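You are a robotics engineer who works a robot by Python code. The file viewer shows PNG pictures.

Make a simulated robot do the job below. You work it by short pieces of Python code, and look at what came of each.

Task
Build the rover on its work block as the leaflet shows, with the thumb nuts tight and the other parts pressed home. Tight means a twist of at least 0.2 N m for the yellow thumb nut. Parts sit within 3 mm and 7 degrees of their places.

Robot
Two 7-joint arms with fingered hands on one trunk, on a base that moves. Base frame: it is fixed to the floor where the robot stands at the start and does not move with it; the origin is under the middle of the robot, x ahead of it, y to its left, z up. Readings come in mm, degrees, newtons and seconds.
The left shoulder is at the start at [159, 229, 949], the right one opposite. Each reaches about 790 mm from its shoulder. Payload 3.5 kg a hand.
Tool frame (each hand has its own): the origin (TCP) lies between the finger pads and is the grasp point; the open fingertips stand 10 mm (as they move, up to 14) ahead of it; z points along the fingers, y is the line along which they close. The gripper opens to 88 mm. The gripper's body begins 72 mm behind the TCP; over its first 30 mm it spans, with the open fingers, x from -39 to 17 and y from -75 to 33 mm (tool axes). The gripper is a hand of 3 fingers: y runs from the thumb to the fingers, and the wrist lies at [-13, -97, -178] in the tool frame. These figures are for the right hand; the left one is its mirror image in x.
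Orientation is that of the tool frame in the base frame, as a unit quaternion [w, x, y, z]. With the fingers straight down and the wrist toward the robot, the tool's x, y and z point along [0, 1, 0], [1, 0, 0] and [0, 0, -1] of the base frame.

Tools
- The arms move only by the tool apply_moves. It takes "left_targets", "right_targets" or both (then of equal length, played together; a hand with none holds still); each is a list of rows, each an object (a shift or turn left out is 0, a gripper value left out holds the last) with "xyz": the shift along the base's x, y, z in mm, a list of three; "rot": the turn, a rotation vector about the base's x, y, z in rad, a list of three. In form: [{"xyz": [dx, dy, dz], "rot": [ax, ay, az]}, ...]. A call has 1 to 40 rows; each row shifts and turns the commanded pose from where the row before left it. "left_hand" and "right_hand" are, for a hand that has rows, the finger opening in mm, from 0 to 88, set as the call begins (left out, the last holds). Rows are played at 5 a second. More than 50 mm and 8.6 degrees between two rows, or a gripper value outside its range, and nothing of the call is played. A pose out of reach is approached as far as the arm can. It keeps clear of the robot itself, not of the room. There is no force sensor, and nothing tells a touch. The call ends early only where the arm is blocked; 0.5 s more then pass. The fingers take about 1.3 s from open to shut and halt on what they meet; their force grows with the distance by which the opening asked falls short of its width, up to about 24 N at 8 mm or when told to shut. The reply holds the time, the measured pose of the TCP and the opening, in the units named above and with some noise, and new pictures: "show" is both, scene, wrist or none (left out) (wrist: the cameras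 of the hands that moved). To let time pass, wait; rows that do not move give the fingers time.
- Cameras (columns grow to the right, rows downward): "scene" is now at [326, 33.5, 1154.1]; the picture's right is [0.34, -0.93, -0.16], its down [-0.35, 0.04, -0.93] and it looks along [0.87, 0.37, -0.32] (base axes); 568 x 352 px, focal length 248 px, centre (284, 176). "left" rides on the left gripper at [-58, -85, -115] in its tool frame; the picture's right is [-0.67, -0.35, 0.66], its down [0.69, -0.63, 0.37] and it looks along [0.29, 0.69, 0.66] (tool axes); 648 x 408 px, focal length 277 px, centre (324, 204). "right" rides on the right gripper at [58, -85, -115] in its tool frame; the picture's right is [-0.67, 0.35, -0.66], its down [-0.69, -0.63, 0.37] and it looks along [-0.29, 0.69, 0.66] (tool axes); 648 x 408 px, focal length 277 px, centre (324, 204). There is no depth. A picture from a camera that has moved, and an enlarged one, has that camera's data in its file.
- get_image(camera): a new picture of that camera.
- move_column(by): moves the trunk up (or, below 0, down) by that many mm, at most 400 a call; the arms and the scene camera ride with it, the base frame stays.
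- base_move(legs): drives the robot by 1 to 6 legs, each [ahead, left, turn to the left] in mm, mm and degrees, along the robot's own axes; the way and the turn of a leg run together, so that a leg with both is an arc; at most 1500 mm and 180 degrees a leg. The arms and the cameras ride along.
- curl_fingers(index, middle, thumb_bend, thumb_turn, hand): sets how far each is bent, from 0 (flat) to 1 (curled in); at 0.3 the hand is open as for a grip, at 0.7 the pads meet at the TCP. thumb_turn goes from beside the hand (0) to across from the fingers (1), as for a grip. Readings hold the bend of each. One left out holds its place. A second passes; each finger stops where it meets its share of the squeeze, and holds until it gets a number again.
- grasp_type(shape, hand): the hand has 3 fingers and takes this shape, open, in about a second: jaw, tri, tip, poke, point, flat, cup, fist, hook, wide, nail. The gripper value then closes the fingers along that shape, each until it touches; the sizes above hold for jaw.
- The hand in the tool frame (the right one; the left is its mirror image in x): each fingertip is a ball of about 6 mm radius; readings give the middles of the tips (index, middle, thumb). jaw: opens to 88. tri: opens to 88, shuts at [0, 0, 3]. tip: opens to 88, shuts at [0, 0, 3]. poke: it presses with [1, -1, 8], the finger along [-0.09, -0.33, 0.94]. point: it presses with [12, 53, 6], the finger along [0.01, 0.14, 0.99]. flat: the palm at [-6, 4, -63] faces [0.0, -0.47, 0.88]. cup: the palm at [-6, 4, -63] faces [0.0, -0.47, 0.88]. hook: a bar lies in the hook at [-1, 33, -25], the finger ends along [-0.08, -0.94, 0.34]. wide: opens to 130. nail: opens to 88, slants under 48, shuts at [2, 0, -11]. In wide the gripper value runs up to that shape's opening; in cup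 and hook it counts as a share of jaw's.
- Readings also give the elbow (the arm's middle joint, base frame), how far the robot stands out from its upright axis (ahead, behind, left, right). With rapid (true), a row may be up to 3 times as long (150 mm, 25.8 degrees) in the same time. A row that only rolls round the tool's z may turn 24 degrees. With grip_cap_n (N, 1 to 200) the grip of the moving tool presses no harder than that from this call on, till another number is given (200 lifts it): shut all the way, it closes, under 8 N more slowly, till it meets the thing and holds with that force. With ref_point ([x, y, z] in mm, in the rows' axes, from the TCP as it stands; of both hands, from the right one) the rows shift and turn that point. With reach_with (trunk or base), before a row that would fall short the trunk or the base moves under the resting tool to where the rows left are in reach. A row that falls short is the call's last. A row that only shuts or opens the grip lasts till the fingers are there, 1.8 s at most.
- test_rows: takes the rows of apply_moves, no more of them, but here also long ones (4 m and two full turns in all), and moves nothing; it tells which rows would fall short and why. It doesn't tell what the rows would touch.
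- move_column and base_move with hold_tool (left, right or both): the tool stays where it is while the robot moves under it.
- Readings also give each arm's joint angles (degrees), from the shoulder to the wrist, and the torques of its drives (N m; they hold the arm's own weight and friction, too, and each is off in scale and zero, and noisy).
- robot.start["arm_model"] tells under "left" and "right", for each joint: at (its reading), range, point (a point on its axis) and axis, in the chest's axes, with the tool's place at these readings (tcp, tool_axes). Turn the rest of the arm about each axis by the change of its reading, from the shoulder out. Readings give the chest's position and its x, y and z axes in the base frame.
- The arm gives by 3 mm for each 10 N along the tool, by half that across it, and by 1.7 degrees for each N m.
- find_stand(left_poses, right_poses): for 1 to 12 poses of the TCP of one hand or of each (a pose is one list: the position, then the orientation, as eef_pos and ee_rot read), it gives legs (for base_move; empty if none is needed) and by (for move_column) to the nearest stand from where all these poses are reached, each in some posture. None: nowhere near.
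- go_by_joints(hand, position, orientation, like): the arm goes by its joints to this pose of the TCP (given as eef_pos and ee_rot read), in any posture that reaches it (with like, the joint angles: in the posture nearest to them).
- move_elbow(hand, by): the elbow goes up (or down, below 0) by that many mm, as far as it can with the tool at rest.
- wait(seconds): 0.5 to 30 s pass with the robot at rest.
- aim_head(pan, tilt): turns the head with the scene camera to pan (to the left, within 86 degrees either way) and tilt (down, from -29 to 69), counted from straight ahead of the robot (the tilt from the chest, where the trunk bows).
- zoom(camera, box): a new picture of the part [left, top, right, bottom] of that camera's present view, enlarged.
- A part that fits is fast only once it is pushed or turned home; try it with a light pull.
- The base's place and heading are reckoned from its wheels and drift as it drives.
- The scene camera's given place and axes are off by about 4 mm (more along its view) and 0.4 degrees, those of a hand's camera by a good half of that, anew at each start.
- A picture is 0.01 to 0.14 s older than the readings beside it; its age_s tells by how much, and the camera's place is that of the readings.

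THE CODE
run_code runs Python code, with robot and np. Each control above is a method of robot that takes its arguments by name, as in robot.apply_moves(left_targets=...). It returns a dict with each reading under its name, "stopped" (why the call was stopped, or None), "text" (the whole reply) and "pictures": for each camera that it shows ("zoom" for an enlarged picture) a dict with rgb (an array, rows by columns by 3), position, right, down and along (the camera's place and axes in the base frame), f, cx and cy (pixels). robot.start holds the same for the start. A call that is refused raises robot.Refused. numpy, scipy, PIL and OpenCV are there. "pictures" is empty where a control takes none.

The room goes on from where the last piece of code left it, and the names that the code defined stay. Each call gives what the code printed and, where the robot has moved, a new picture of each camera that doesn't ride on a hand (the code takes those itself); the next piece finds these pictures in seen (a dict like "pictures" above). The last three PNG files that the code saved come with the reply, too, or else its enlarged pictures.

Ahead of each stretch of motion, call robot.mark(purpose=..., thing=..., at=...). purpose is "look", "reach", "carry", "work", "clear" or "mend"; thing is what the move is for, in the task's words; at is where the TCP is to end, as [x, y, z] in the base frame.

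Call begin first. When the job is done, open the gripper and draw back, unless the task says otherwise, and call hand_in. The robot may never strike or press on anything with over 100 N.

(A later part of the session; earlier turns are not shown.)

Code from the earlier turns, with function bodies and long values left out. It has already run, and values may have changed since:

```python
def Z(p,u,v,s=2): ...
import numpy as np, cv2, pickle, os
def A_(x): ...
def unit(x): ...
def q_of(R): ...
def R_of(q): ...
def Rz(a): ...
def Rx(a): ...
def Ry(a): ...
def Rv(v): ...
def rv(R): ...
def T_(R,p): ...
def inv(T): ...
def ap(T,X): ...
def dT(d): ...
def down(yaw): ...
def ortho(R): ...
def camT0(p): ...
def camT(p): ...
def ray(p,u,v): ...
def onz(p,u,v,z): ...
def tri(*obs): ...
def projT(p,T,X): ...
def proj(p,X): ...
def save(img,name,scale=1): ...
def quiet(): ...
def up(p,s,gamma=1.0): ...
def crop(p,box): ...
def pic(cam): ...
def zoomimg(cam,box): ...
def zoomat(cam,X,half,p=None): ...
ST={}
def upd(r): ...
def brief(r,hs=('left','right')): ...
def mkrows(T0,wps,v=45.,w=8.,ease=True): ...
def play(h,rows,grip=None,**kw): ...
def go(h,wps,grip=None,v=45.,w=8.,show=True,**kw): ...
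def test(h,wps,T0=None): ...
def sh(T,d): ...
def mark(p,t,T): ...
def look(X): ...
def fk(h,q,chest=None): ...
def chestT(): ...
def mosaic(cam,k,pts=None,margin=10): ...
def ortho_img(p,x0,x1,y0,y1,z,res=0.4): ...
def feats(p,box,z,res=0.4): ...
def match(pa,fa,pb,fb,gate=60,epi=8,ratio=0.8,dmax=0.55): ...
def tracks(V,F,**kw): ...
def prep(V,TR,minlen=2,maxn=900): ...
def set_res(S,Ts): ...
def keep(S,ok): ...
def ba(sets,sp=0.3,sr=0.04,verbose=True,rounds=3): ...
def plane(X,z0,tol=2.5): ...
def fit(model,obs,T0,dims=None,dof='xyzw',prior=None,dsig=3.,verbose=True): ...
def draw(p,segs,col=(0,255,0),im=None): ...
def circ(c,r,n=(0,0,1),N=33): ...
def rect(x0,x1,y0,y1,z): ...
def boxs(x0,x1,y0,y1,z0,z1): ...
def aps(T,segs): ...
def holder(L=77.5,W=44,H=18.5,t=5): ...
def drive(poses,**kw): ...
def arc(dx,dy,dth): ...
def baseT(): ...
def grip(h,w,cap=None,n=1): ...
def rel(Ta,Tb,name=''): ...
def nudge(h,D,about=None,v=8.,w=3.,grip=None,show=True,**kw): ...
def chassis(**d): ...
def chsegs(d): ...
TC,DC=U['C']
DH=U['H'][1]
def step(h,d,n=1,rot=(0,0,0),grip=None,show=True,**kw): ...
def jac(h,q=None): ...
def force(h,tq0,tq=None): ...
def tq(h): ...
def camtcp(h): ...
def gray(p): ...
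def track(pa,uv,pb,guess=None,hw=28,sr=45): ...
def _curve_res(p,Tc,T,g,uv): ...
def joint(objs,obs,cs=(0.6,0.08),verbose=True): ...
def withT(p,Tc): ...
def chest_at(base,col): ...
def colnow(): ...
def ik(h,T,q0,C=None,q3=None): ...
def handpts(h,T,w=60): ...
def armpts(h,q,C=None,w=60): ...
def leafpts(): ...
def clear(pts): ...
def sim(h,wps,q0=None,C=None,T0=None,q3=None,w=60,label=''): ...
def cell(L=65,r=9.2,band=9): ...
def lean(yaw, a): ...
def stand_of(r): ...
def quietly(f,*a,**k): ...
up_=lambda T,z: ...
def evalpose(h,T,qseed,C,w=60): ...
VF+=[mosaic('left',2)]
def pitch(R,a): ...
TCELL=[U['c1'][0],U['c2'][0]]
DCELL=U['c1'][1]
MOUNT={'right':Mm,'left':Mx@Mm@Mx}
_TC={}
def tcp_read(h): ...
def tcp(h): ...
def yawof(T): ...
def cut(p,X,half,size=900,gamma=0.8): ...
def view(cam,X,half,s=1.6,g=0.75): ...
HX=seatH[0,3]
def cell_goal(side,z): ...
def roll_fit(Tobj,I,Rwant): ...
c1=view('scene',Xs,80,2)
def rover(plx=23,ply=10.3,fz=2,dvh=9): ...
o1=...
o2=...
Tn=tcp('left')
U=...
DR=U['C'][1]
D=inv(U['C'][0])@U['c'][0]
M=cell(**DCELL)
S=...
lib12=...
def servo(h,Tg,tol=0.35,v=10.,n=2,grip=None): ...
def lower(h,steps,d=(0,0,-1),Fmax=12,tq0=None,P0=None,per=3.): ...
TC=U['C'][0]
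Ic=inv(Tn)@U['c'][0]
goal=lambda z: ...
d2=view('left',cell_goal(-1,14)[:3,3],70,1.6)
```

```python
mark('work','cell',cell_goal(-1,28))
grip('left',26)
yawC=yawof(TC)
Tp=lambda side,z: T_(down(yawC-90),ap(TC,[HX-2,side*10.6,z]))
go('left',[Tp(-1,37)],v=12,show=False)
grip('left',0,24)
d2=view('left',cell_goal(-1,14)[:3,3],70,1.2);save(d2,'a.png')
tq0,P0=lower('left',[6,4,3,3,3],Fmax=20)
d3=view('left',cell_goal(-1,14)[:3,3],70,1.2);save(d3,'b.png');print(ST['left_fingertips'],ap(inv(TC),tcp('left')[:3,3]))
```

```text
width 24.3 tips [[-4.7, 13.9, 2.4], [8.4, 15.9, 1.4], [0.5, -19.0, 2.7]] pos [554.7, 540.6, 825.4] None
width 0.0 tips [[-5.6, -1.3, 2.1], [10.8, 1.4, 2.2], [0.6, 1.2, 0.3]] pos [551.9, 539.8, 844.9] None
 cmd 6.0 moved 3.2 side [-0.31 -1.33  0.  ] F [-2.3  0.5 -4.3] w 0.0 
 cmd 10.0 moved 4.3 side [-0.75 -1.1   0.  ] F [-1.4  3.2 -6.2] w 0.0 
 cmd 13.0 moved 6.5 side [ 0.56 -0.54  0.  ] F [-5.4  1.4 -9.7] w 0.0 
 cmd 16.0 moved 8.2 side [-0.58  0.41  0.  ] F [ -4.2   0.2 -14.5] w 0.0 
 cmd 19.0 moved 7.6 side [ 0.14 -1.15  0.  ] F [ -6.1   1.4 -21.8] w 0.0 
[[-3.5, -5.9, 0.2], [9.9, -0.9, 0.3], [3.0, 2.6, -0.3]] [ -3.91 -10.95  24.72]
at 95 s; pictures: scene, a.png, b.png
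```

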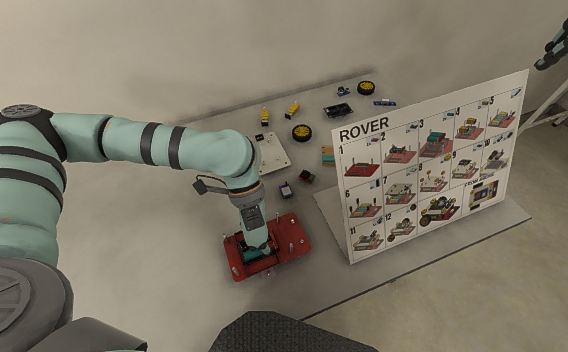

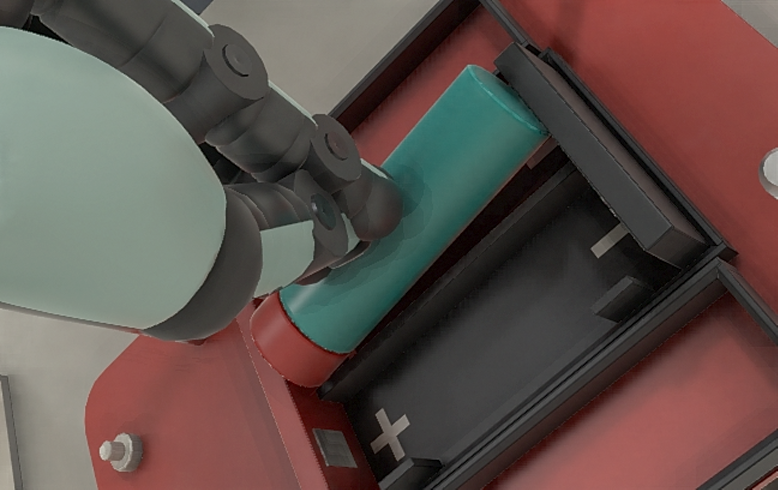

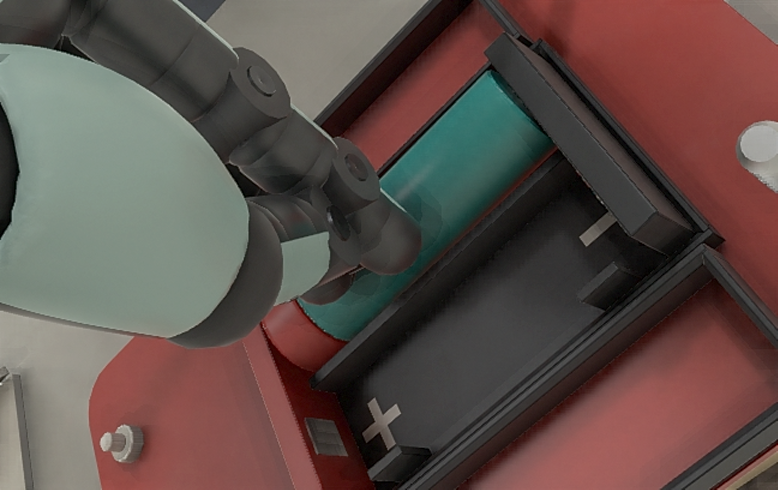

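```python
mark('clear','cell',up_(tcp('left'),70))
go('left',[(up_(tcp('left'),25),15),T_(lean(-150,5),[640,520,905])],grip=40)
r=upd(robot.grasp_type(shape='tip',hand='left'));print(r['left_fingertips'],r['left_gripper_width'])
R_=lean(yawof(TCELL[0]),15)
c1p=T_(R_,ap(TCELL[0],[0.5,0,0])+[0,0,4]-R_@A_([0,0,2.5]))
path=[T_(lean(-120,15),[750,400,895]),up_(c1p,38)]
sim('left',path+[c1p])
c1=view('scene',TC[:3,3],90,1.5);save(c1,'a.png')
```

```text
left pos [638.9 521.7 895.5] w 39.3 elbow [ 711.3  829.  1130.3] q [ 72.  75. -70. 114. 145. -78. -47.] tq [ 9.87  5.95  4.33  0.25  0.28  0.1  -0.02]
t 96.7 base [228.9, 583.9, -35.4] chest [240.5, 572.8, 1130.8] trunk [-209.0, 246.0] stopped None ["left joints allow a turn about the tool's z of: [50.0, -80.0]"]
  err [-0.55  2.72 -8.54] [0.23 0.48 0.07]
[[-1.7, 50.4, 2.2], [8.7, -3.4, -37.5], [-0.6, -50.1, 0.7]] 83.1
 q [ 79.  52. -70.  70. 150. -85. -30.] err 0 margin 14(j5) leaf/wall/table [ 96. 166. 140.] elbow [ 722.  710. 1103.]
 q [ 82.  25. -70.  35. 143. -77. -32.] err 0 margin 18(j5) leaf/wall/table [106. 173.  79.] elbow [ 674.  581. 1064.]
 q [ 81.  18. -70.  22. 145. -78. -40.] err 0 margin 19(j5) leaf/wall/table [ 97. 189.  41.] elbow [ 652.  558. 1046.]
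at 98 s; pictures: scene, a.png
```

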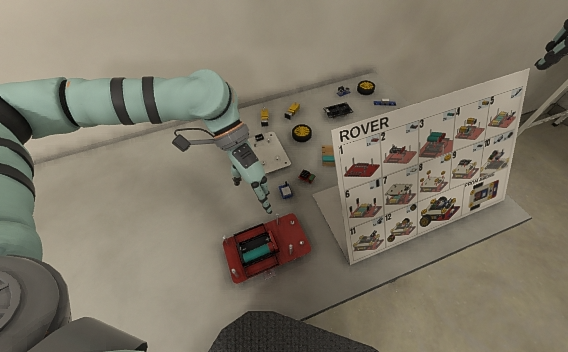

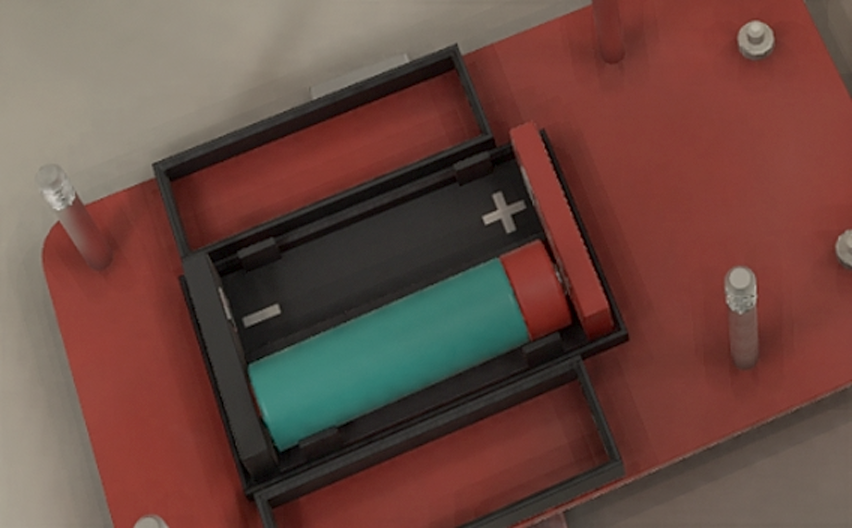

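```python
c1=view('scene',TC[:3,3],130,2,0.7)
save(draw(c1,aps(TC,chsegs(DC))),'a.png')
```

```text
at 98 s; pictures: a.png
```

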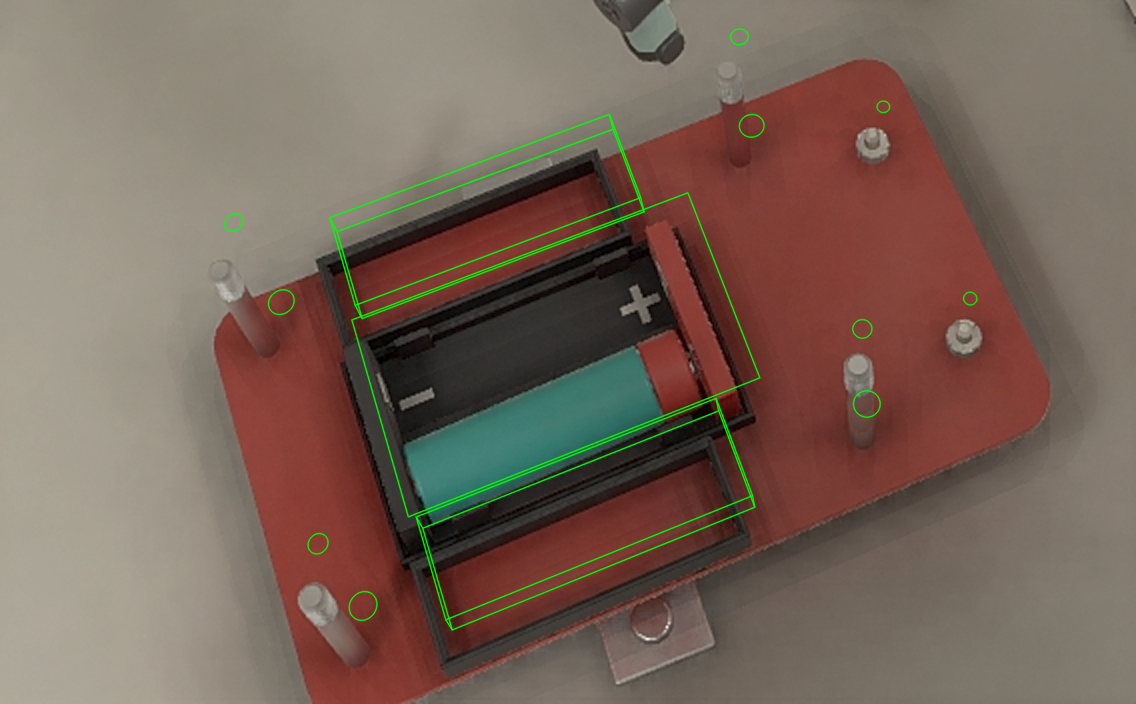

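```python
TC_home=TC.copy()
o1={'C':{'srL':(221,270),'srR':(312,595),'sfR':(858,364),'sfL':(727,70),'pL':(872,134),'pR':(964,328),'hfR':(755,418),'mroL':(317,260),'mfoL':(597,150),'mfoR':(750,537),'mroR':(443,668),'HrtoL':(666,221),'plusL':(640,304)}}
U=joint({'C':dict(m=rover(**DR),T=TC,prior=[20,20,.5,.2,.2,5])},[(c1,o1)])
TC=U['C'][0];rel(TC_home,TC)
R_=lean(yawof(TCELL[0]),6)
c1p=T_(R_,ap(TCELL[0],[0.5,0,0])+[0,0,4]-R_@A_([-1,0,2.5]))
mark('reach','cell',c1p)
go('left',[T_(lean(-120,6),[750,400,895]),up_(c1p,35)],grip=78)
d2=view('left',TCELL[0][:3,3],75,1.5)
M=cell(**DCELL);save(draw(d2,aps(TCELL[0],[M['neg'],M['pos'],M['band']])),'a.png');print(ST['left_fingertips'])
```

```text
C [557.55 538.7  810.66] [ -0.05  -0.06 -84.93] sd [0.96 0.97 0.46 0.16 0.16 0.13] 
 rms 0.42 [('s0.hfR', 1.0), ('s0.mfoR', 0.7), ('s0.plusL', 0.47)] cam dev [0.11]
 offset [-4.52 -7.87 -0.1 ] rot [-0.01 -0.01  1.35]
left pos [749.2 271.7 830.7] w 78.0 elbow [ 697.7  615.8 1074.8] q [ 82.  34. -76.  55. 132. -60. -29.] tq [14.82  5.08  3.74  0.23  0.21  0.22 -0.09]
t 100.2 base [228.9, 583.9, -35.4] chest [241.9, 571.5, 1129.5] trunk [-209.0, 246.0] stopped None ["left joints allow a turn about the tool's z of: [20.0, -30.0]"]
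  err [-1.62 -2.68  0.86] [ 0.19  0.15 -0.14]
[[0.8, 45.0, 2.9], [6.6, -2.7, -39.1], [0.0, -46.7, 2.3]]
at 100 s; pictures: scene, a.png
```

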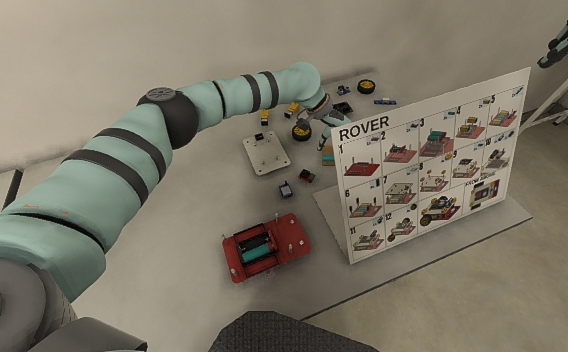

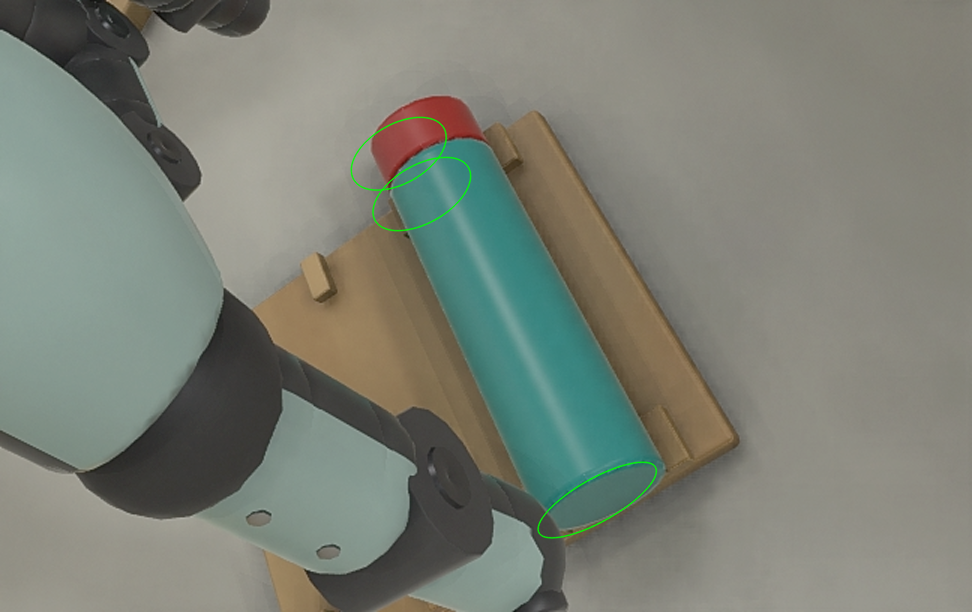

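```python
o={'side':[(400,213),(500,432),(505,171),(640,420)],'neg':[(620,463),(663,470),(610,513),(575,485)],'pos':[(400,110),(440,96),(465,103)],'band':[(410,160),(460,138)]}
U=joint({'c':dict(m=cell(**DCELL),T=TCELL[0],dof='xyzw',prior=[5,5,.7,5,5,5])},[(d2,{'c':o})],cs=(.1,.02))
TCELL[0]=U['c'][0]
R_=lean(yawof(TCELL[0]),6)
c1p=T_(R_,ap(TCELL[0],[0.5,0,0])+[0,0,3.5]-R_@A_([0.3,-0.8,2.6]))
mark('reach','cell',c1p)
go('left',[(up_(c1p,18),12),(c1p,9)])
grip('left',0,14)
mark('carry','cell',TC)
step('left',[0,0,30],3)
d2=view('left',tcp('left')[:3,3],70,1.5);save(d2,'a.png');print(ST['left_fingertips'])
```

```text
c [746.15 276.22 790.12] [   0.      0.   -110.76] sd [0.25 0.18 0.46 0.28] 
 rms 0.17 [('l0.side', 0.24), ('l0.neg', 0.22), ('l0.band', 0.11)] cam dev [0.01]
left pos [746.2 276.3 798.2] w 78.0 elbow [ 687.4  608.4 1056.8] q [ 79.  30. -76.  50. 134. -61. -37.] tq [15.35  4.73  3.37  0.31  0.3   0.08 -0.04]
t 102.0 base [228.9, 583.9, -35.4] chest [241.1, 570.3, 1129.9] trunk [-209.0, 246.0] stopped None ["left joints allow a turn about the tool's z of: [10.0, -30.0]"]
  err [ 1.62  2.53 -0.5 ] [-0.11 -0.04  0.28]
width 62.3 tips [[0.4, 35.4, 3.8], [6.9, -3.3, -44.2], [0.4, -36.1, 3.2]] pos [746.2, 276.3, 798.2] None
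left pos [746.6 276.9 827.5] w 62.2 tq [15.38  4.19  3.98 -0.17  0.4   0.09 -0.1 ] 
[[0.4, 35.4, 3.8], [7.2, -2.6, -49.3], [0.4, -36.1, 3.2]]
at 105 s; pictures: scene, a.png
```

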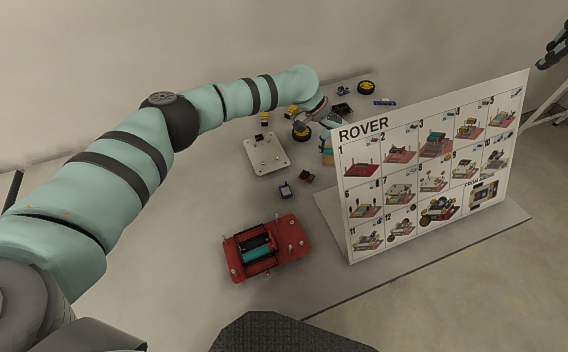

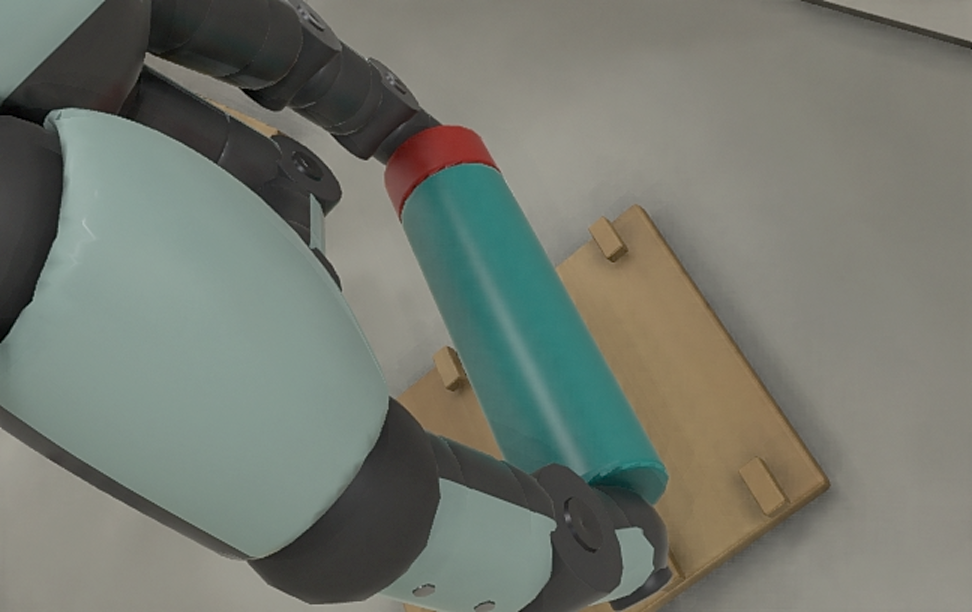

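```python
lib13=r'''
CMD={};ELOG=[]
def play(h,rows,grip=None,**kw):
    r=None
    if h not in CMD: CMD[h]=tcp(h)
    for i in range(0,len(rows),40):
        a={h+'_targets':rows[i:i+40]}
        if grip is not None: a[h+'_hand']=float(grip)
        r=upd(robot.apply_moves(**a,**kw))
        for w_ in rows[i:i+40]: CMD[h]=T_(Rv(w_.get('rot',[0,0,0]))@CMD[h][:3,:3],CMD[h][:3,3]+A_(w_.get('xyz',[0,0,0])))
        if r['stopped'] or 'out of reach' in r['text'] or 'blocked' in r['text']:
            print('!!',r['stopped'],[l for l in r['text'].split('\n') if 'out of reach' in l or 'blocked' in l]);CMD.pop(h);return r
    e=tcp(h)[:3,3]-CMD[h][:3,3];ELOG.append((h,ST['t'],e.round(2),(tcp_read(h)[:3,3]-CMD[h][:3,3]).round(2)))
    return r
'''
open('lib13.py','w').write(lib13);exec(lib13)
o={'side':[(410,243),(490,432),(520,205),(640,429)],'neg':[(640,462),(668,478),(600,473)],'pos':[(400,147),(450,125),(475,132)],'band':[(420,183),(470,163)]}
Tn=tcp('left')
U=joint({'c':dict(m=cell(**DCELL),T=Tn@inv(c1p)@TCELL[0],dof='xyzvw',prior=[3,3,3,5,5,5])},[(d2,{'c':o})],cs=(.01,.01))
Ic=inv(Tn)@U['c'][0];print(Ic)
Rw=lean(yawof(TC),30)
goal=lambda z: roll_fit(TC@T_(np.eye(3),[HX-0.45,10.6,z]),Ic,Rw)
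path=[T_(lean(-100,15),[750,400,900]),T_(lean(-88,30),[640,530,905]),up_(goal(30),40),(goal(32),20)]
sim('left',path+[goal(18)])
quiet()
```

```text
c [747.   277.23 823.46] [   0.23    1.47 -110.53] sd [0.8  0.4  1.07 0.84 0.29] 
 rms 0.12 [('l0.side', 0.18), ('l0.neg', 0.14), ('l0.pos', 0.05)] cam dev [0.]
[[ 0.    0.99 -0.1  -0.74]
 [ 1.    0.    0.03 -0.62]
 [ 0.03 -0.1  -0.99  3.63]
 [ 0.    0.    0.    1.  ]]
 q [ 80.  61. -75.  84. 140. -62. -17.] err 0 margin 24(j5) leaf/wall/table [105. 189. 100.] elbow [ 725.  749. 1123.]
 q [ 67.  90. -75. 121. 143. -45. -12.] err 0 margin 21(j5) leaf/wall/table [119. 213. 143.] elbow [ 678.  891. 1160.]
 q [ 59.  93. -75. 136. 119. -28.   1.] err 0 margin 8(j4) leaf/wall/table [124. 296. 122.] elbow [ 665.  911. 1155.]
 q [ 53.  88. -75. 133. 113. -26.  -0.] err 0 margin 11(j4) leaf/wall/table [132. 297.  84.] elbow [ 670.  905. 1128.]
 q [ 51.  86. -75. 131. 111. -25.  -1.] err 0 margin 13(j4) leaf/wall/table [135. 296.  70.] elbow [ 671.  903. 1117.]
at 105 s; pictures: q.png
```

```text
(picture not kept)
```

```python
mark('carry','cell',goal(18))
go('left',path)
Xs=ap(TC,[HX,10,20])
c1=view('scene',Xs,80,2);save(c1,'a.png')
d2=view('left',Xs,70,2);save(d2,'b.png');print(ELOG)
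```

```text
left pos [568.3 543.1 842.6] w 62.2 elbow [ 680.8  898.1 1143.3] q [ 62.  88. -86. 134. 112. -21.  -1.] tq [ 7.17  6.    3.1   1.31  0.14  0.23 -0.04]
t 108.3 base [228.9, 583.9, -35.4] chest [242.1, 571.5, 1130.4] trunk [-209.0, 246.0] stopped None ["left joints allow a turn about the tool's z of: [0.0, 0.0]"]
  err [ 0.37 -0.32 -2.54] [0.03 0.01 0.06]
[('left', 108.3, array([ 0.37, -0.32, -2.54]), array([-2.03,  0.37, -2.84]))]
at 108 s; pictures: scene, a.png, b.png
```

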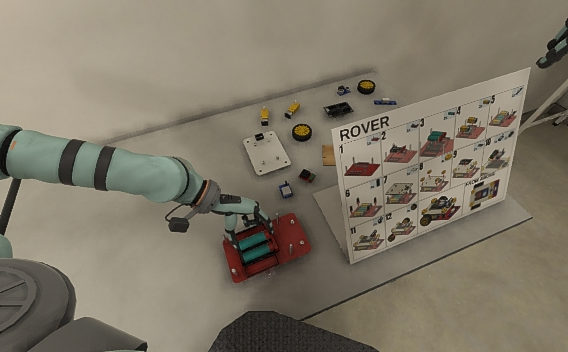

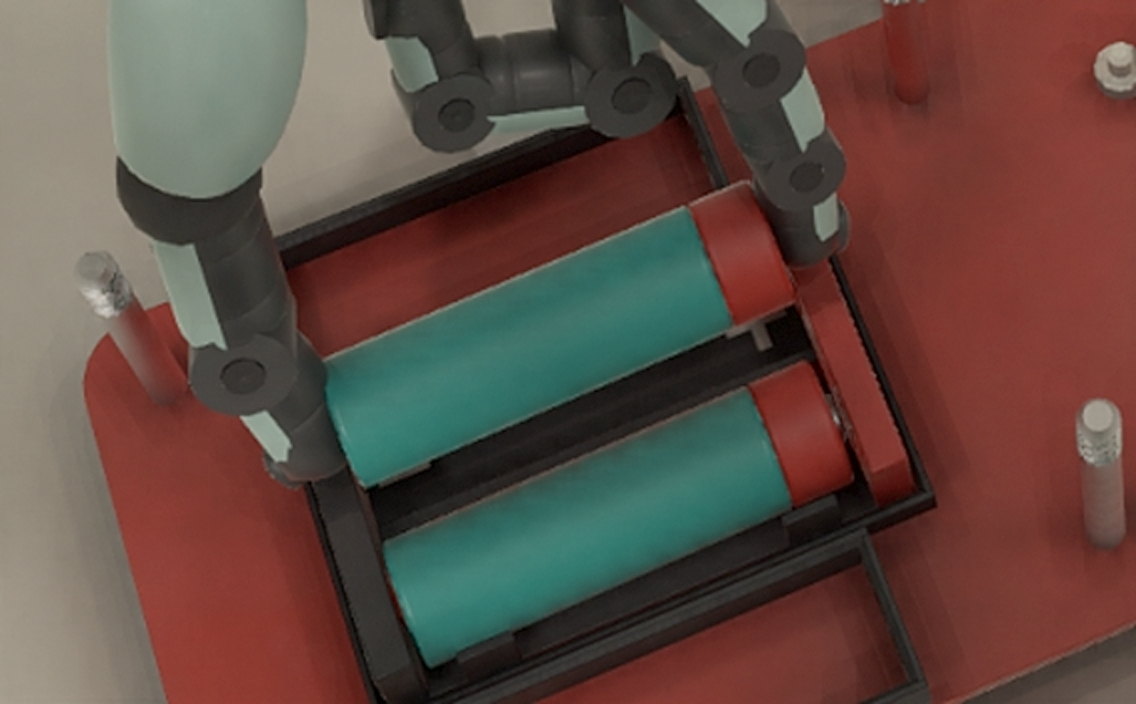

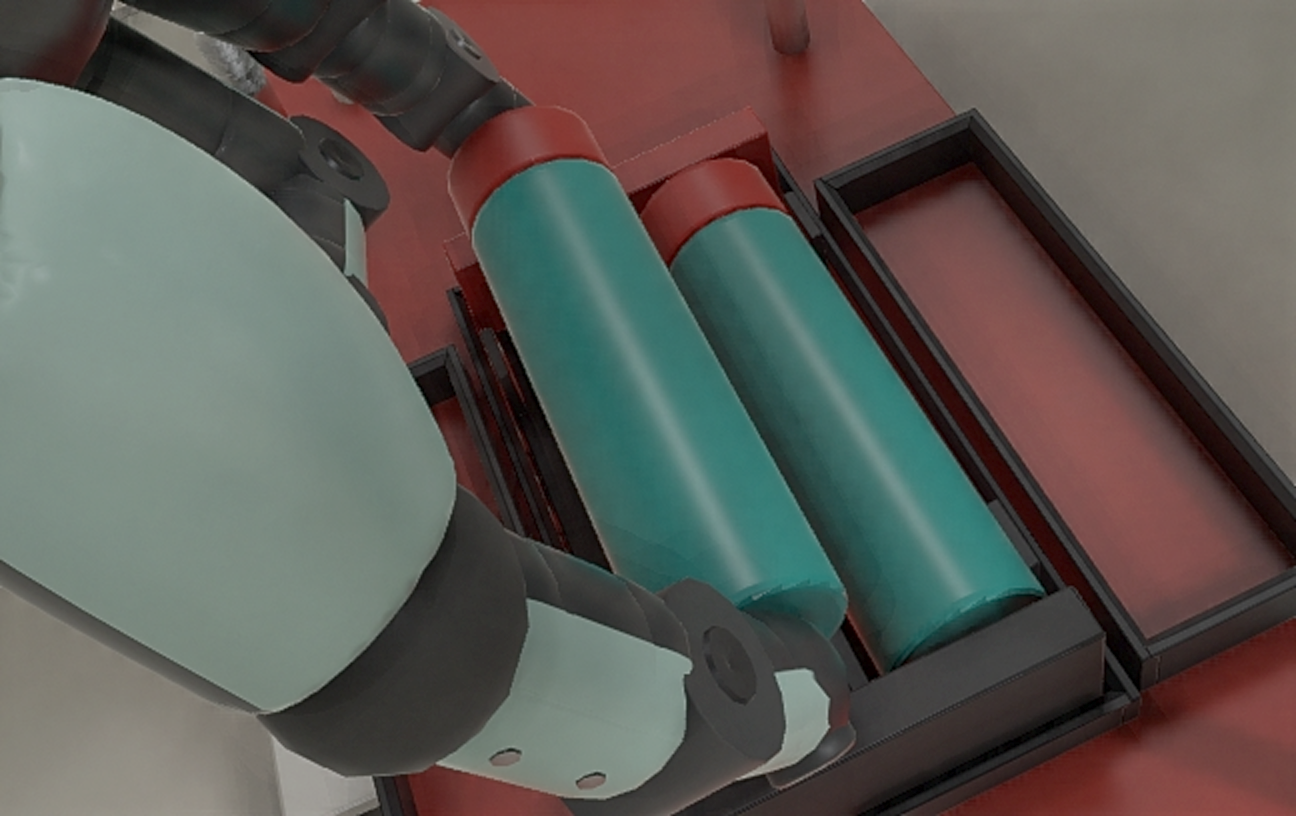

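```python
o1={'C':{'srL':(94,267),'sfR':(1099,414),'pL':(1119,56),'hfR':(935,501),'mfiR':(867,530),'mfoL':(685,76)},
 'c':{'side':[(350,351),(660,217),(400,473),(700,346)],'band':[(688,208),(736,324)],'pos':[(749,181),(797,298)],'neg':[(365,487),(340,430)]},
 'a':{'side':[(410,533),(720,402),(600,594),(760,525)],'band':[(748,388),(792,506)],'pos':[(805,361),(853,480)],'neg':[(385,544),(430,668)]}}
o2={'C':{'mfoR':(974,109),'mfiR':(814,180),'mriR':(1150,659),'HrtoR':(749,108),'HrtiR':(766,133),'HbtiR':(1075,587),'HbtoR':(1104,633),'HrtiL':(453,268),'HrtoL':(445,243),'mfiL':(452,346)},
 'c':{'side':[(490,287),(600,543),(630,201),(820,548)],'neg':[(825,580),(846,600),(770,593)],'pos':[(480,126),(540,105),(570,112)],'band':[(500,180),(570,159)]},
 'a':{'side':[(810,243),(1000,537)],'band':[(700,229),(760,208)],'pos':[(680,172),(730,158)],'neg':[(950,620),(1010,593)]}}
Tn=tcp('left')
U=joint({'C':dict(m=rover(**DR),T=TC,prior=[3,3,2,.2,.2,1]),'c':dict(m=cell(**DCELL),T=Tn@Ic,dof='xyzvw'),'a':dict(m=cell(**DCELL),T=TC@T_(np.eye(3),[HX,-10.6,11.2]),dof='xyzvw')},[(c1,o1),(d2,o2)])
for k in 'ca':
    D=inv(U['C'][0])@U[k][0];print(k,D[:3,3]-[HX,0,0],np.degrees(D[1:3,0]))
quiet()
```

```text
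C [559.24 539.39 809.45] [  0.16   0.17 -84.87] sd [0.6  0.63 0.6  0.18 0.17 0.11] 
c [567.85 542.92 840.48] [-24.06  -0.46 -84.28] sd [0.59 0.6  0.61 0.29 0.21] 
a [548.16 541.92 819.68] [ -0.05   0.85 -84.22] sd [0.6  0.63 0.63 0.34 0.31] 
 rms 0.41 [('s0.hfR', 1.12), ('s0.pos', 0.76), ('l1.side', 0.63)] cam dev [0.44 0.48]
c [ 0.09  8.97 31.  ] [0.59 0.63]
a [ -0.62 -10.77  10.25] [ 0.64 -0.68]
at 108 s; pictures: q.png
```

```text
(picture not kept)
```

```python
TC=U['C'][0];Ic=inv(Tn)@U['c'][0]
goal=lambda z: roll_fit(TC@T_(np.eye(3),[HX-0.6,10.7,z]),Ic,Tn[:3,:3])
mark('carry','cell',goal(18))
servo('left',goal(27),n=1)
tq0,P0=lower('left',[6,3,2.5],Fmax=4)
d2=view('left',Xs,70,1.3);save(d2,'b.png');print(ELOG[-5:])
```

```text
left servo err [ 1.37 -1.47 -0.34] [-0.17  0.15  0.07] fixes 0
 cmd 6.0 moved 4.9 side [0.58 2.73 0.  ] F [-0.8 -0.1 -6.6] w 61.8 
[('left', 108.3, array([ 0.37, -0.32, -2.54]), array([-2.03,  0.37, -2.84])), ('left', 108.8, array([-1.25, -0.19, -1.58]), array([-2.59, -1.33, -1.25])), ('left', 109.3, array([ 0.12, -1.66, -1.92]), array([-1.81, -1.2 , -1.59])), ('left', 110.2, array([ 0.7 ,  1.06, -0.8 ]), array([-1.01, -0.6 ,  0.31]))]
at 110 s; pictures: scene, b.png
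```

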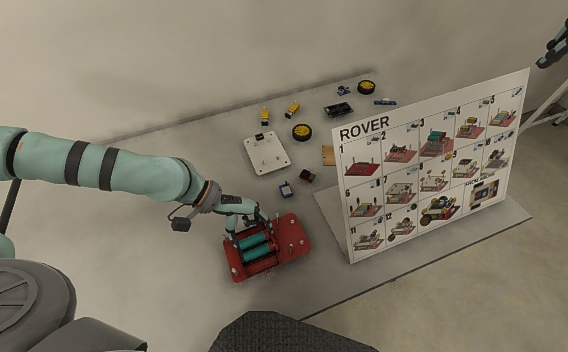

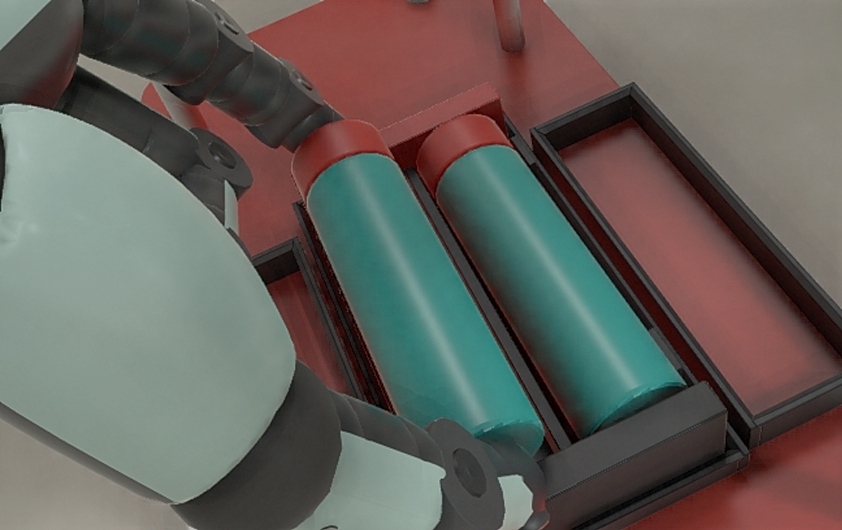

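```python
o2={'C':{'mfoR':(633,83),'mfiR':(529,130),'mriR':(755,424),'HrtoR':(486,83),'HrtiR':(498,99),'HbtiR':(705,381),'HbtoR':(726,410),'mfiL':(297,237)},
 'c':{'side':[(315,230),(390,398),(410,184),(520,392)],'neg':[(527,419),(543,438),(495,424)],'pos':[(315,133),(350,120),(370,124)],'band':[(325,170),(370,153)]}}
d2['px']=1.2
U=joint({'C':dict(m=rover(**DR),T=TC,prior=[3,3,2,.2,.2,1]),'c':dict(m=cell(**DCELL),T=tcp('left')@Ic,dof='xyzvw',prior=[3,3,3,1,1,1])},[(d2,o2)],cs=(0.01,0.01))
D=inv(U['C'][0])@U['c'][0];print(D[:3,3]-[HX,0,0],np.degrees(D[1:3,0]))
print('chassis shift vs reported',U['C'][0][:3,3]-TC[:3,3])
c1=view('scene',Xs,70,1.5);save(c1,'a.png')
```

```text
C [559.57 540.66 808.05] [  0.15   0.25 -84.67] sd [0.27 0.15 0.44 0.18 0.2  0.15] 
c [571.6  544.69 830.42] [-23.72   0.38 -85.25] sd [0.58 0.29 0.77 0.65 0.27] 
 rms 0.26 [('l0.mriR', 0.5), ('l0.side', 0.43), ('l0.mfoR', 0.39)] cam dev [0.]
[-0.07 12.41 22.33] [-0.58 -0.13]
chassis shift vs reported [ 0.34  1.27 -1.4 ]
at 110 s; pictures: a.png
```

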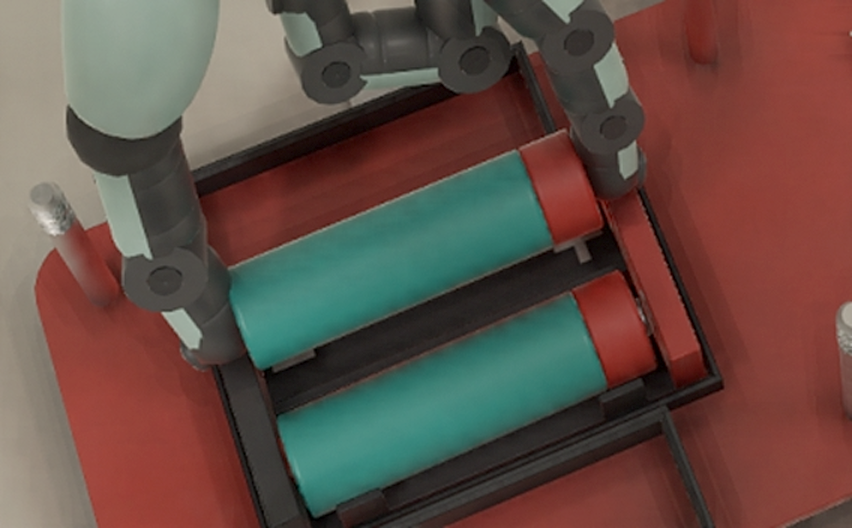

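```python
lib14=r'''
def _rawpic(cam):
    p=dict(robot.get_image(camera=cam)['pictures'][cam]);p['cam']=cam;return p
def meas(h):
    if _TC.get(h,(None,))[0]!=ST['t']:
        a=camT0(_rawpic(h))@inv(MOUNT[h]);b=tcp_read(h);a[:3,3]=(a[:3,3]+b[:3,3])/2;_TC[h]=(ST['t'],a)
    return _TC[h][1].copy()
def tcp(h):
    if h not in CMD: CMD[h]=meas(h)
    return CMD[h].copy()
def _attach(p):
    h=p['cam']
    if h in CMD:
        Tc=CMD[h]@MOUNT[h];T0=camT0(p)
        if np.linalg.norm(Tc[:3,3]-T0[:3,3])<3.5: p['W']=T_(np.eye(3),Tc[:3,3]-T0[:3,3])
    return p
def pic(cam): return _attach(_rawpic(cam))
def zoomimg(cam,box):
    p=dict(robot.zoom(camera=cam,box=[float(b) for b in box])['pictures']['zoom']);p['cam']=cam;return _attach(p)
def play(h,rows,grip=None,**kw):
    r=None;tcp(h)
    for i in range(0,len(rows),40):
        a={h+'_targets':rows[i:i+40]}
        if grip is not None: a[h+'_hand']=float(grip)
        r=upd(robot.apply_moves(**a,**kw))
        for w_ in rows[i:i+40]: CMD[h]=T_(Rv(w_.get('rot',[0,0,0]))@CMD[h][:3,:3],CMD[h][:3,3]+A_(w_.get('xyz',[0,0,0])))
        if r['stopped'] or 'out of reach' in r['text'] or 'blocked' in r['text']:
            print('!!',r['stopped'],[l for l in r['text'].split('\n') if 'out of reach' in l or 'blocked' in l]);CMD.pop(h);raise RuntimeError('move fell short')
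    return r
def go(h,wps,grip=None,v=45.,w=8.,show=True,blend=None,**kw):
    if not isinstance(wps,list): wps=[wps]
    T0=tcp(h);r=play(h,mkrows(T0,wps,v,w),grip,**kw);M=meas(h);e=M[:3,3]-CMD[h][:3,3];er=rv(M[:3,:3]@CMD[h][:3,:3].T)
    if blend is None: blend=0.35 if np.linalg.norm(CMD[h][:3,3]-T0[:3,3])>60 else 0
    if np.linalg.norm(e)>5: print('!! large error',e)
    elif blend: CMD[h]=T_(Rv(er*0.7)@CMD[h][:3,:3],CMD[h][:3,3]+blend*e)
    if show: print(h,'at',CMD[h][:3,3].round(1),'e',e.round(1),np.degrees(er).round(1),'w',r[h+'_gripper_width'],'q',A_(r[h+'_joint angles']).round(0),'elb',A_(r[h+'_elbow']).round(0),'t',r['t'])
    return r
def lower(h,steps,d=(0,0,-1),Fmax=12,tq0=None,per=3.):
    tq0=tq(h) if tq0 is None else tq0;d=unit(d);s=0
    for a in steps:
        step(h,d*a,max(1,int(np.ceil(abs(a)/per))),show=False);s+=a;F=force(h,tq0);m=CMD[h][:3,3]-meas(h)[:3,3]
        print(' cmd %.1f lag %.1f'%(s,m@d),'F',F.round(1),'w',ST[h+'_gripper_width'])
        if F@d>Fmax: break
    return tq0,s
def column(by):
    r=upd(robot.move_column(by=float(by)));CMD.clear();print('col',colnow(),r['stopped'] or '');return r
_drive=drive
def drive(poses,**kw):
    r=_drive(poses,**kw);CMD.clear();return r
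def shape(h,s):
    r=upd(robot.grasp_type(shape=s,hand=h));print(s,r[h+'_fingertips']);return r
'''
open('lib14.py','w').write(lib14);exec(lib14)
joint.__defaults__=((1.0,0.08),True)
TC=U['C'][0];CMD.pop('right',None)
CMD['left']=sh(camT0(d2)@inv(MOUNT['left']),[0,0,-1.3])
mark('carry','cell',tcp('left'))
step('left',TC[:3,:3]@[-0.3,-1.7,1.3],1)
grip('left',72)
d2=view('left',Xs,70,1.0);save(d2,'a.png')
mark('clear','cell',up_(tcp('left'),45))
Tp=lambda side,z: T_(down(yawof(TC)-90),ap(TC,[HX-2,side*10.6,z]))
path=[(up_(tcp('left'),30),12),Tp(1,75)]
sim('left',path+[Tp(1,25)])
c1=view('scene',Xs,70,1.3);save(c1,'b.png')
```

```text
left pos [571.2 544.5 836.1] w 61.8 tq [ 5.61  5.34  1.36  1.77  0.07 -0.35 -0.07] 
width 71.2 tips [[-0.1, 41.6, 3.5], [7.2, -2.6, -49.3], [0.5, -41.8, 3.4]] pos [569.2, 543.2, 833.2] None
 q [ 66.  91. -87. 135. 117. -24.  -3.] err 0 margin 9(j4) leaf/wall/table [130. 293. 102.] elbow [ 674.  901. 1155.]
 q [ 83.  74. -87. 126. 143. -73. -64.] err 0 margin 12(j4) leaf/wall/table [120. 258. 107.] elbow [ 715.  809. 1157.]
 q [ 76.  70. -87. 123. 135. -70. -67.] err 0 margin 21(j4) leaf/wall/table [133. 257.  81.] elbow [ 717.  803. 1122.]
at 113 s; pictures: scene, a.png, b.png
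```

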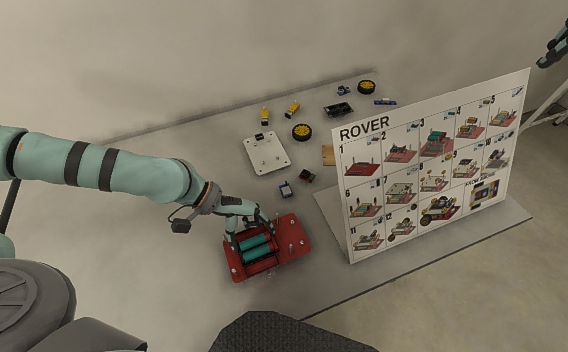

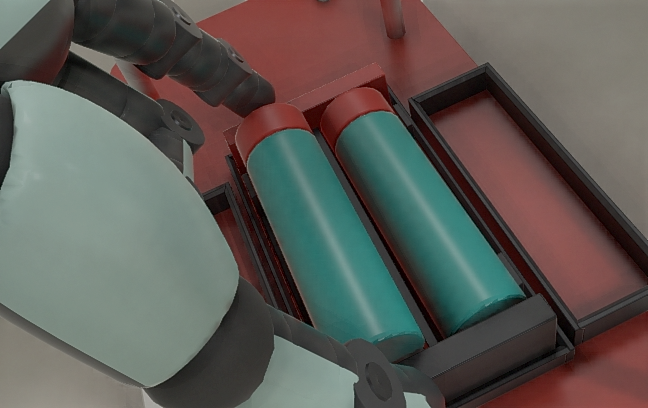

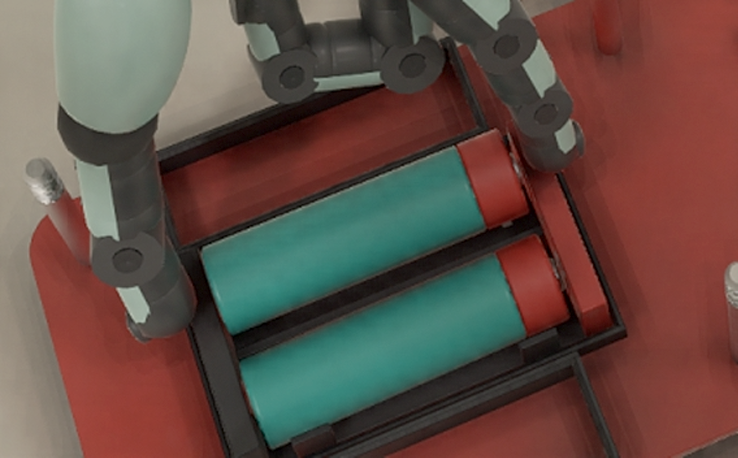

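```python
go('left',path)
shape('left','jaw')
mark('work','cell',Tp(1,24))
grip('left',0,24)
go('left',[(Tp(1,33),15)])
tq0,s=lower('left',[7,4,3,3],Fmax=19)
step('left',[0,0,s+2],3)
d2=view('left',Xs,70,1.3);save(d2,'a.png')
c1=view('scene',TC[:3,3],130,2,0.7);save(c1,'b.png')
```

```text
left at [569.5 546.2 883.1] e [-1.2 -0.3  1.2] [-0.  -0.3 -0.2] w 71.0 q [ 73.  73. -73. 127. 140. -80. -57.] elb [ 715.  817. 1126.] t 120.8
jaw [[-5.0, 49.1, 2.0], [9.2, 43.6, 4.8], [0.4, -50.5, 1.3]]
width 0.0 tips [[-5.4, 0.9, 3.0], [8.8, 0.4, 4.0], [0.1, -4.4, 2.2]] pos [567.8, 546.0, 883.3] None
left at [569.6 546.4 841.1] e [-1.5 -2.5  2.2] [ 0.  -0.2 -0. ] w 0.0 q [ 68.  70. -75. 124. 134. -78. -59.] elb [ 713.  816. 1098.] t 127.2
 cmd 7.0 lag 2.4 F [-0.7 -0.6 -3.3] w 0.0
 cmd 11.0 lag 6.1 F [ -0.1  -2.  -13.3] w 0.0
 cmd 14.0 lag 9.0 F [ -0.3  -2.8 -19.3] w 0.0
left pos [566.3 545.1 843.4] w 0.0 tq [ 9.41  4.78  3.75  0.5   0.42  0.   -0.1 ]
at 130 s; pictures: scene, a.png, b.png
```

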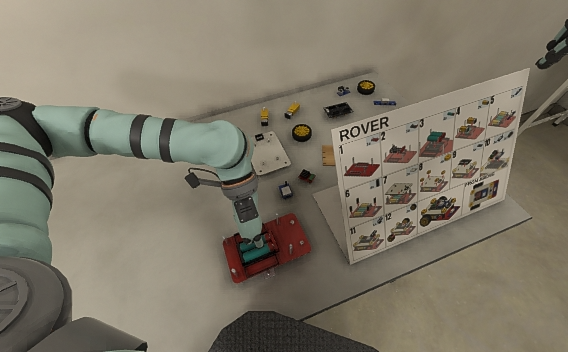

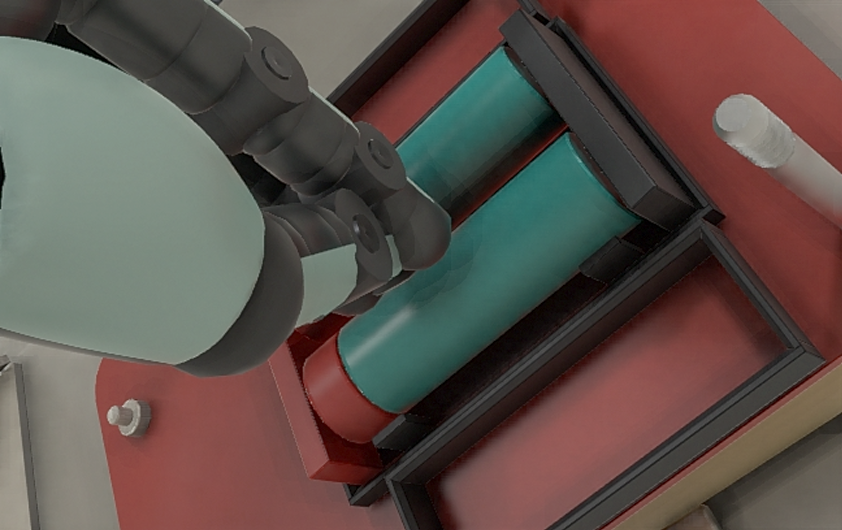

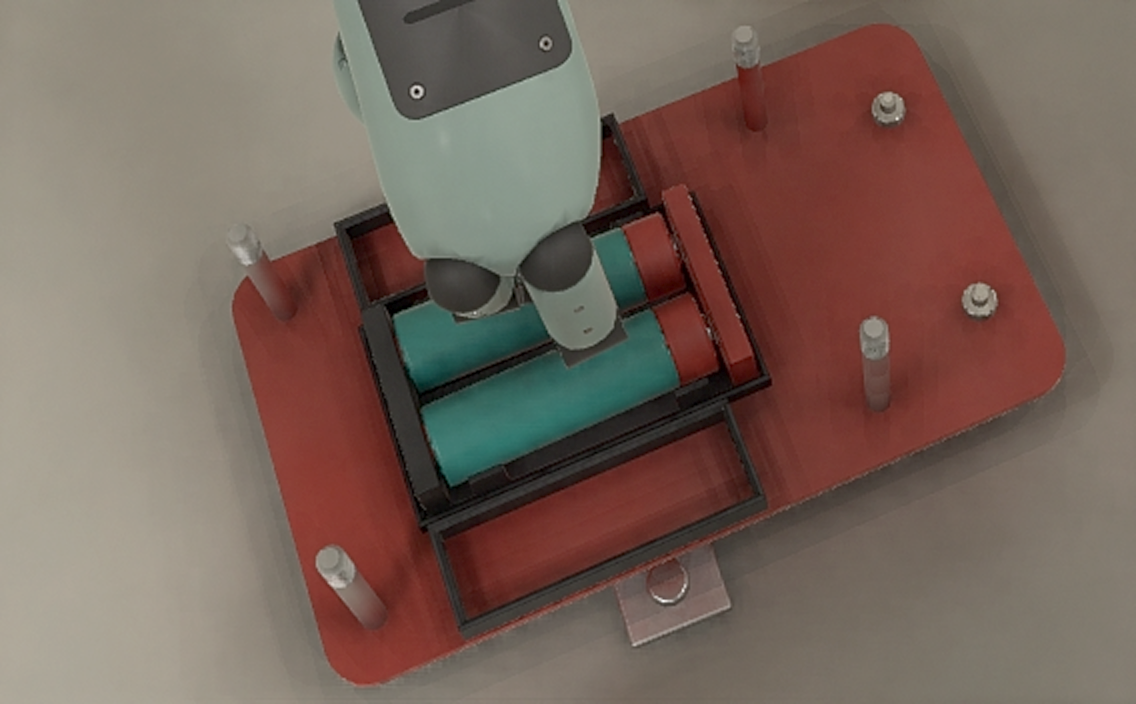

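```python
def resample(src,dst):
    """picture src as seen in dst's pixel grid (same camera, same place)"""
    s=dst['f']/src['f'];M=np.array([[s,0,dst['cx']-s*src['cx']+0.5*s-0.5],[0,s,dst['cy']-s*src['cy']+0.5*s-0.5]])
    return dict(dst,rgb=cv2.warpAffine(src['rgb'],M,dst['rgb'].shape[1::-1],flags=cv2.INTER_CUBIC))
old=resample(VF[0],c1);old['rgb']=(255*(old['rgb']/255.)**0.7).astype('uint8')
now={'srL':(239,233),'srR':(330,556),'sfR':(874,326),'sfL':(744,35),'pL':(888,99),'pR':(981,292),'mroL':(334,223),'mfoR':(766,498),'mroR':(459,629)}
for n,uv in [('br1',(634,643)),('br2',(729,607))]:
    q,s=track(c1,uv,old,hw=16,sr=20);print(n,q-uv,round(s,2))
sft=np.mean([track(c1,uv,old,hw=16,sr=20)[0]-uv for uv in [(634,643),(729,607)]],0)
was={}
for n,uv in now.items():
    q,s=track(c1,uv,old,hw=20,sr=60);print(n,q-uv,round(s,2));was[n]=q-sft
Ua=joint({'C':dict(m=rover(**DR),T=TC,dof='xyw')},[(c1,{'C':now})],cs=(.01,.01))
Ub=joint({'C':dict(m=rover(**DR),T=TC,dof='xyw')},[(c1,{'C':was})],cs=(.01,.01))
Dhome=rel(Ua['C'][0],Ub['C'][0],'home in the chassis frame')
o2={'C':{'srL':(733,116),'pR':(114,413),'HbtoL':(662,188),'HbtiL':(637,212),'HbtoR':(517,9),'mriL':(703,221),'mroL':(803,348),'HrtoL':(309,478),'HrtiL':(326,464)},
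 'c':{'side':[(380,298),(550,147),(430,394),(570,277)],'band':[(338,345),(365,395)],'neg':[(568,133),(600,183),(638,217)]},'a':{'side':[(410,137),(490,55)],'neg':[(500,46),(525,80)]}}
o1={'C':now,'c':{'side':[(400,313),(610,232),(430,388)],'band':[(625,229),(648,300)]},'a':{'side':[(430,402),(640,315),(520,456),(660,395)],'band':[(655,308),(680,385)]}}
U=joint({'C':dict(m=rover(**DR),T=TC,prior=[3,3,2,.2,.2,1]),'c':dict(m=cell(**DCELL),T=TC@T_(np.eye(3),[HX,10.6,11]),dof='xyzvw'),'a':dict(m=cell(**DCELL),T=TC@T_(np.eye(3),[HX,-10.6,11]),dof='xyzvw')},[(c1,o1),(d2,o2)])
for k in 'ca':
    D=inv(U['C'][0])@U[k][0];print(k,D[:3,3]-[HX,0,0],np.degrees(D[1:3,0]))
quiet()
```

```text
br1 [1.1  1.98] 0.93
br2 [0.68 2.14] 0.93
srL [ 14.73 -32.62] 0.73
srR [  7.86 -36.57] 0.96
sfR [  6.34 -21.72] 0.96
sfL [15.61  5.84] 0.59
pL [ 11.35 -16.7 ] 0.89
pR [  6.98 -17.17] 0.91
mroL [ 14.25 -28.8 ] 0.99
mfoR [  4.66 -24.77] 0.87
mroR [  5.91 -33.03] 0.94
C [558.49 538.79 808.04] [  0.15   0.25 -84.93] sd [0.16 0.17 0.11] 
 rms 0.43 [('s0.pR', 0.69), ('s0.mfoR', 0.6), ('s0.pL', 0.51)] cam dev [0.]
C [564.16 535.31 808.03] [  0.15   0.26 -86.19] sd [0.16 0.17 0.11] 
 rms 1.98 [('s0.sfL', 5.85), ('s0.sfR', 0.52), ('s0.pL', 0.52)] cam dev [0.]
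home in the chassis frame offset [3.97 5.34 0.  ] rot [-0.    0.   -1.26]
C [559.46 538.82 809.99] [  0.06  -0.01 -85.13] sd [0.84 0.9  0.89 0.16 0.15 0.11] 
c [569.66 543.26 820.37] [  0.14   1.03 -86.15] sd [0.85 0.91 0.92 0.48 0.34] 
a [548.43 541.5  820.38] [  0.17   2.2  -83.98] sd [0.86 0.92 0.97 0.83 0.5 ] 
 rms 0.41 [('l1.HbtiL', 0.83), ('l1.HrtiL', 0.82), ('l1.HbtoR', 0.8)] cam dev [0.77 0.99]
c [-0.63 10.55 10.37] [-1.02 -1.04]
a [ -0.69 -10.75  10.4 ] [ 1.14 -2.2 ]
at 130 s; pictures: q.png
```

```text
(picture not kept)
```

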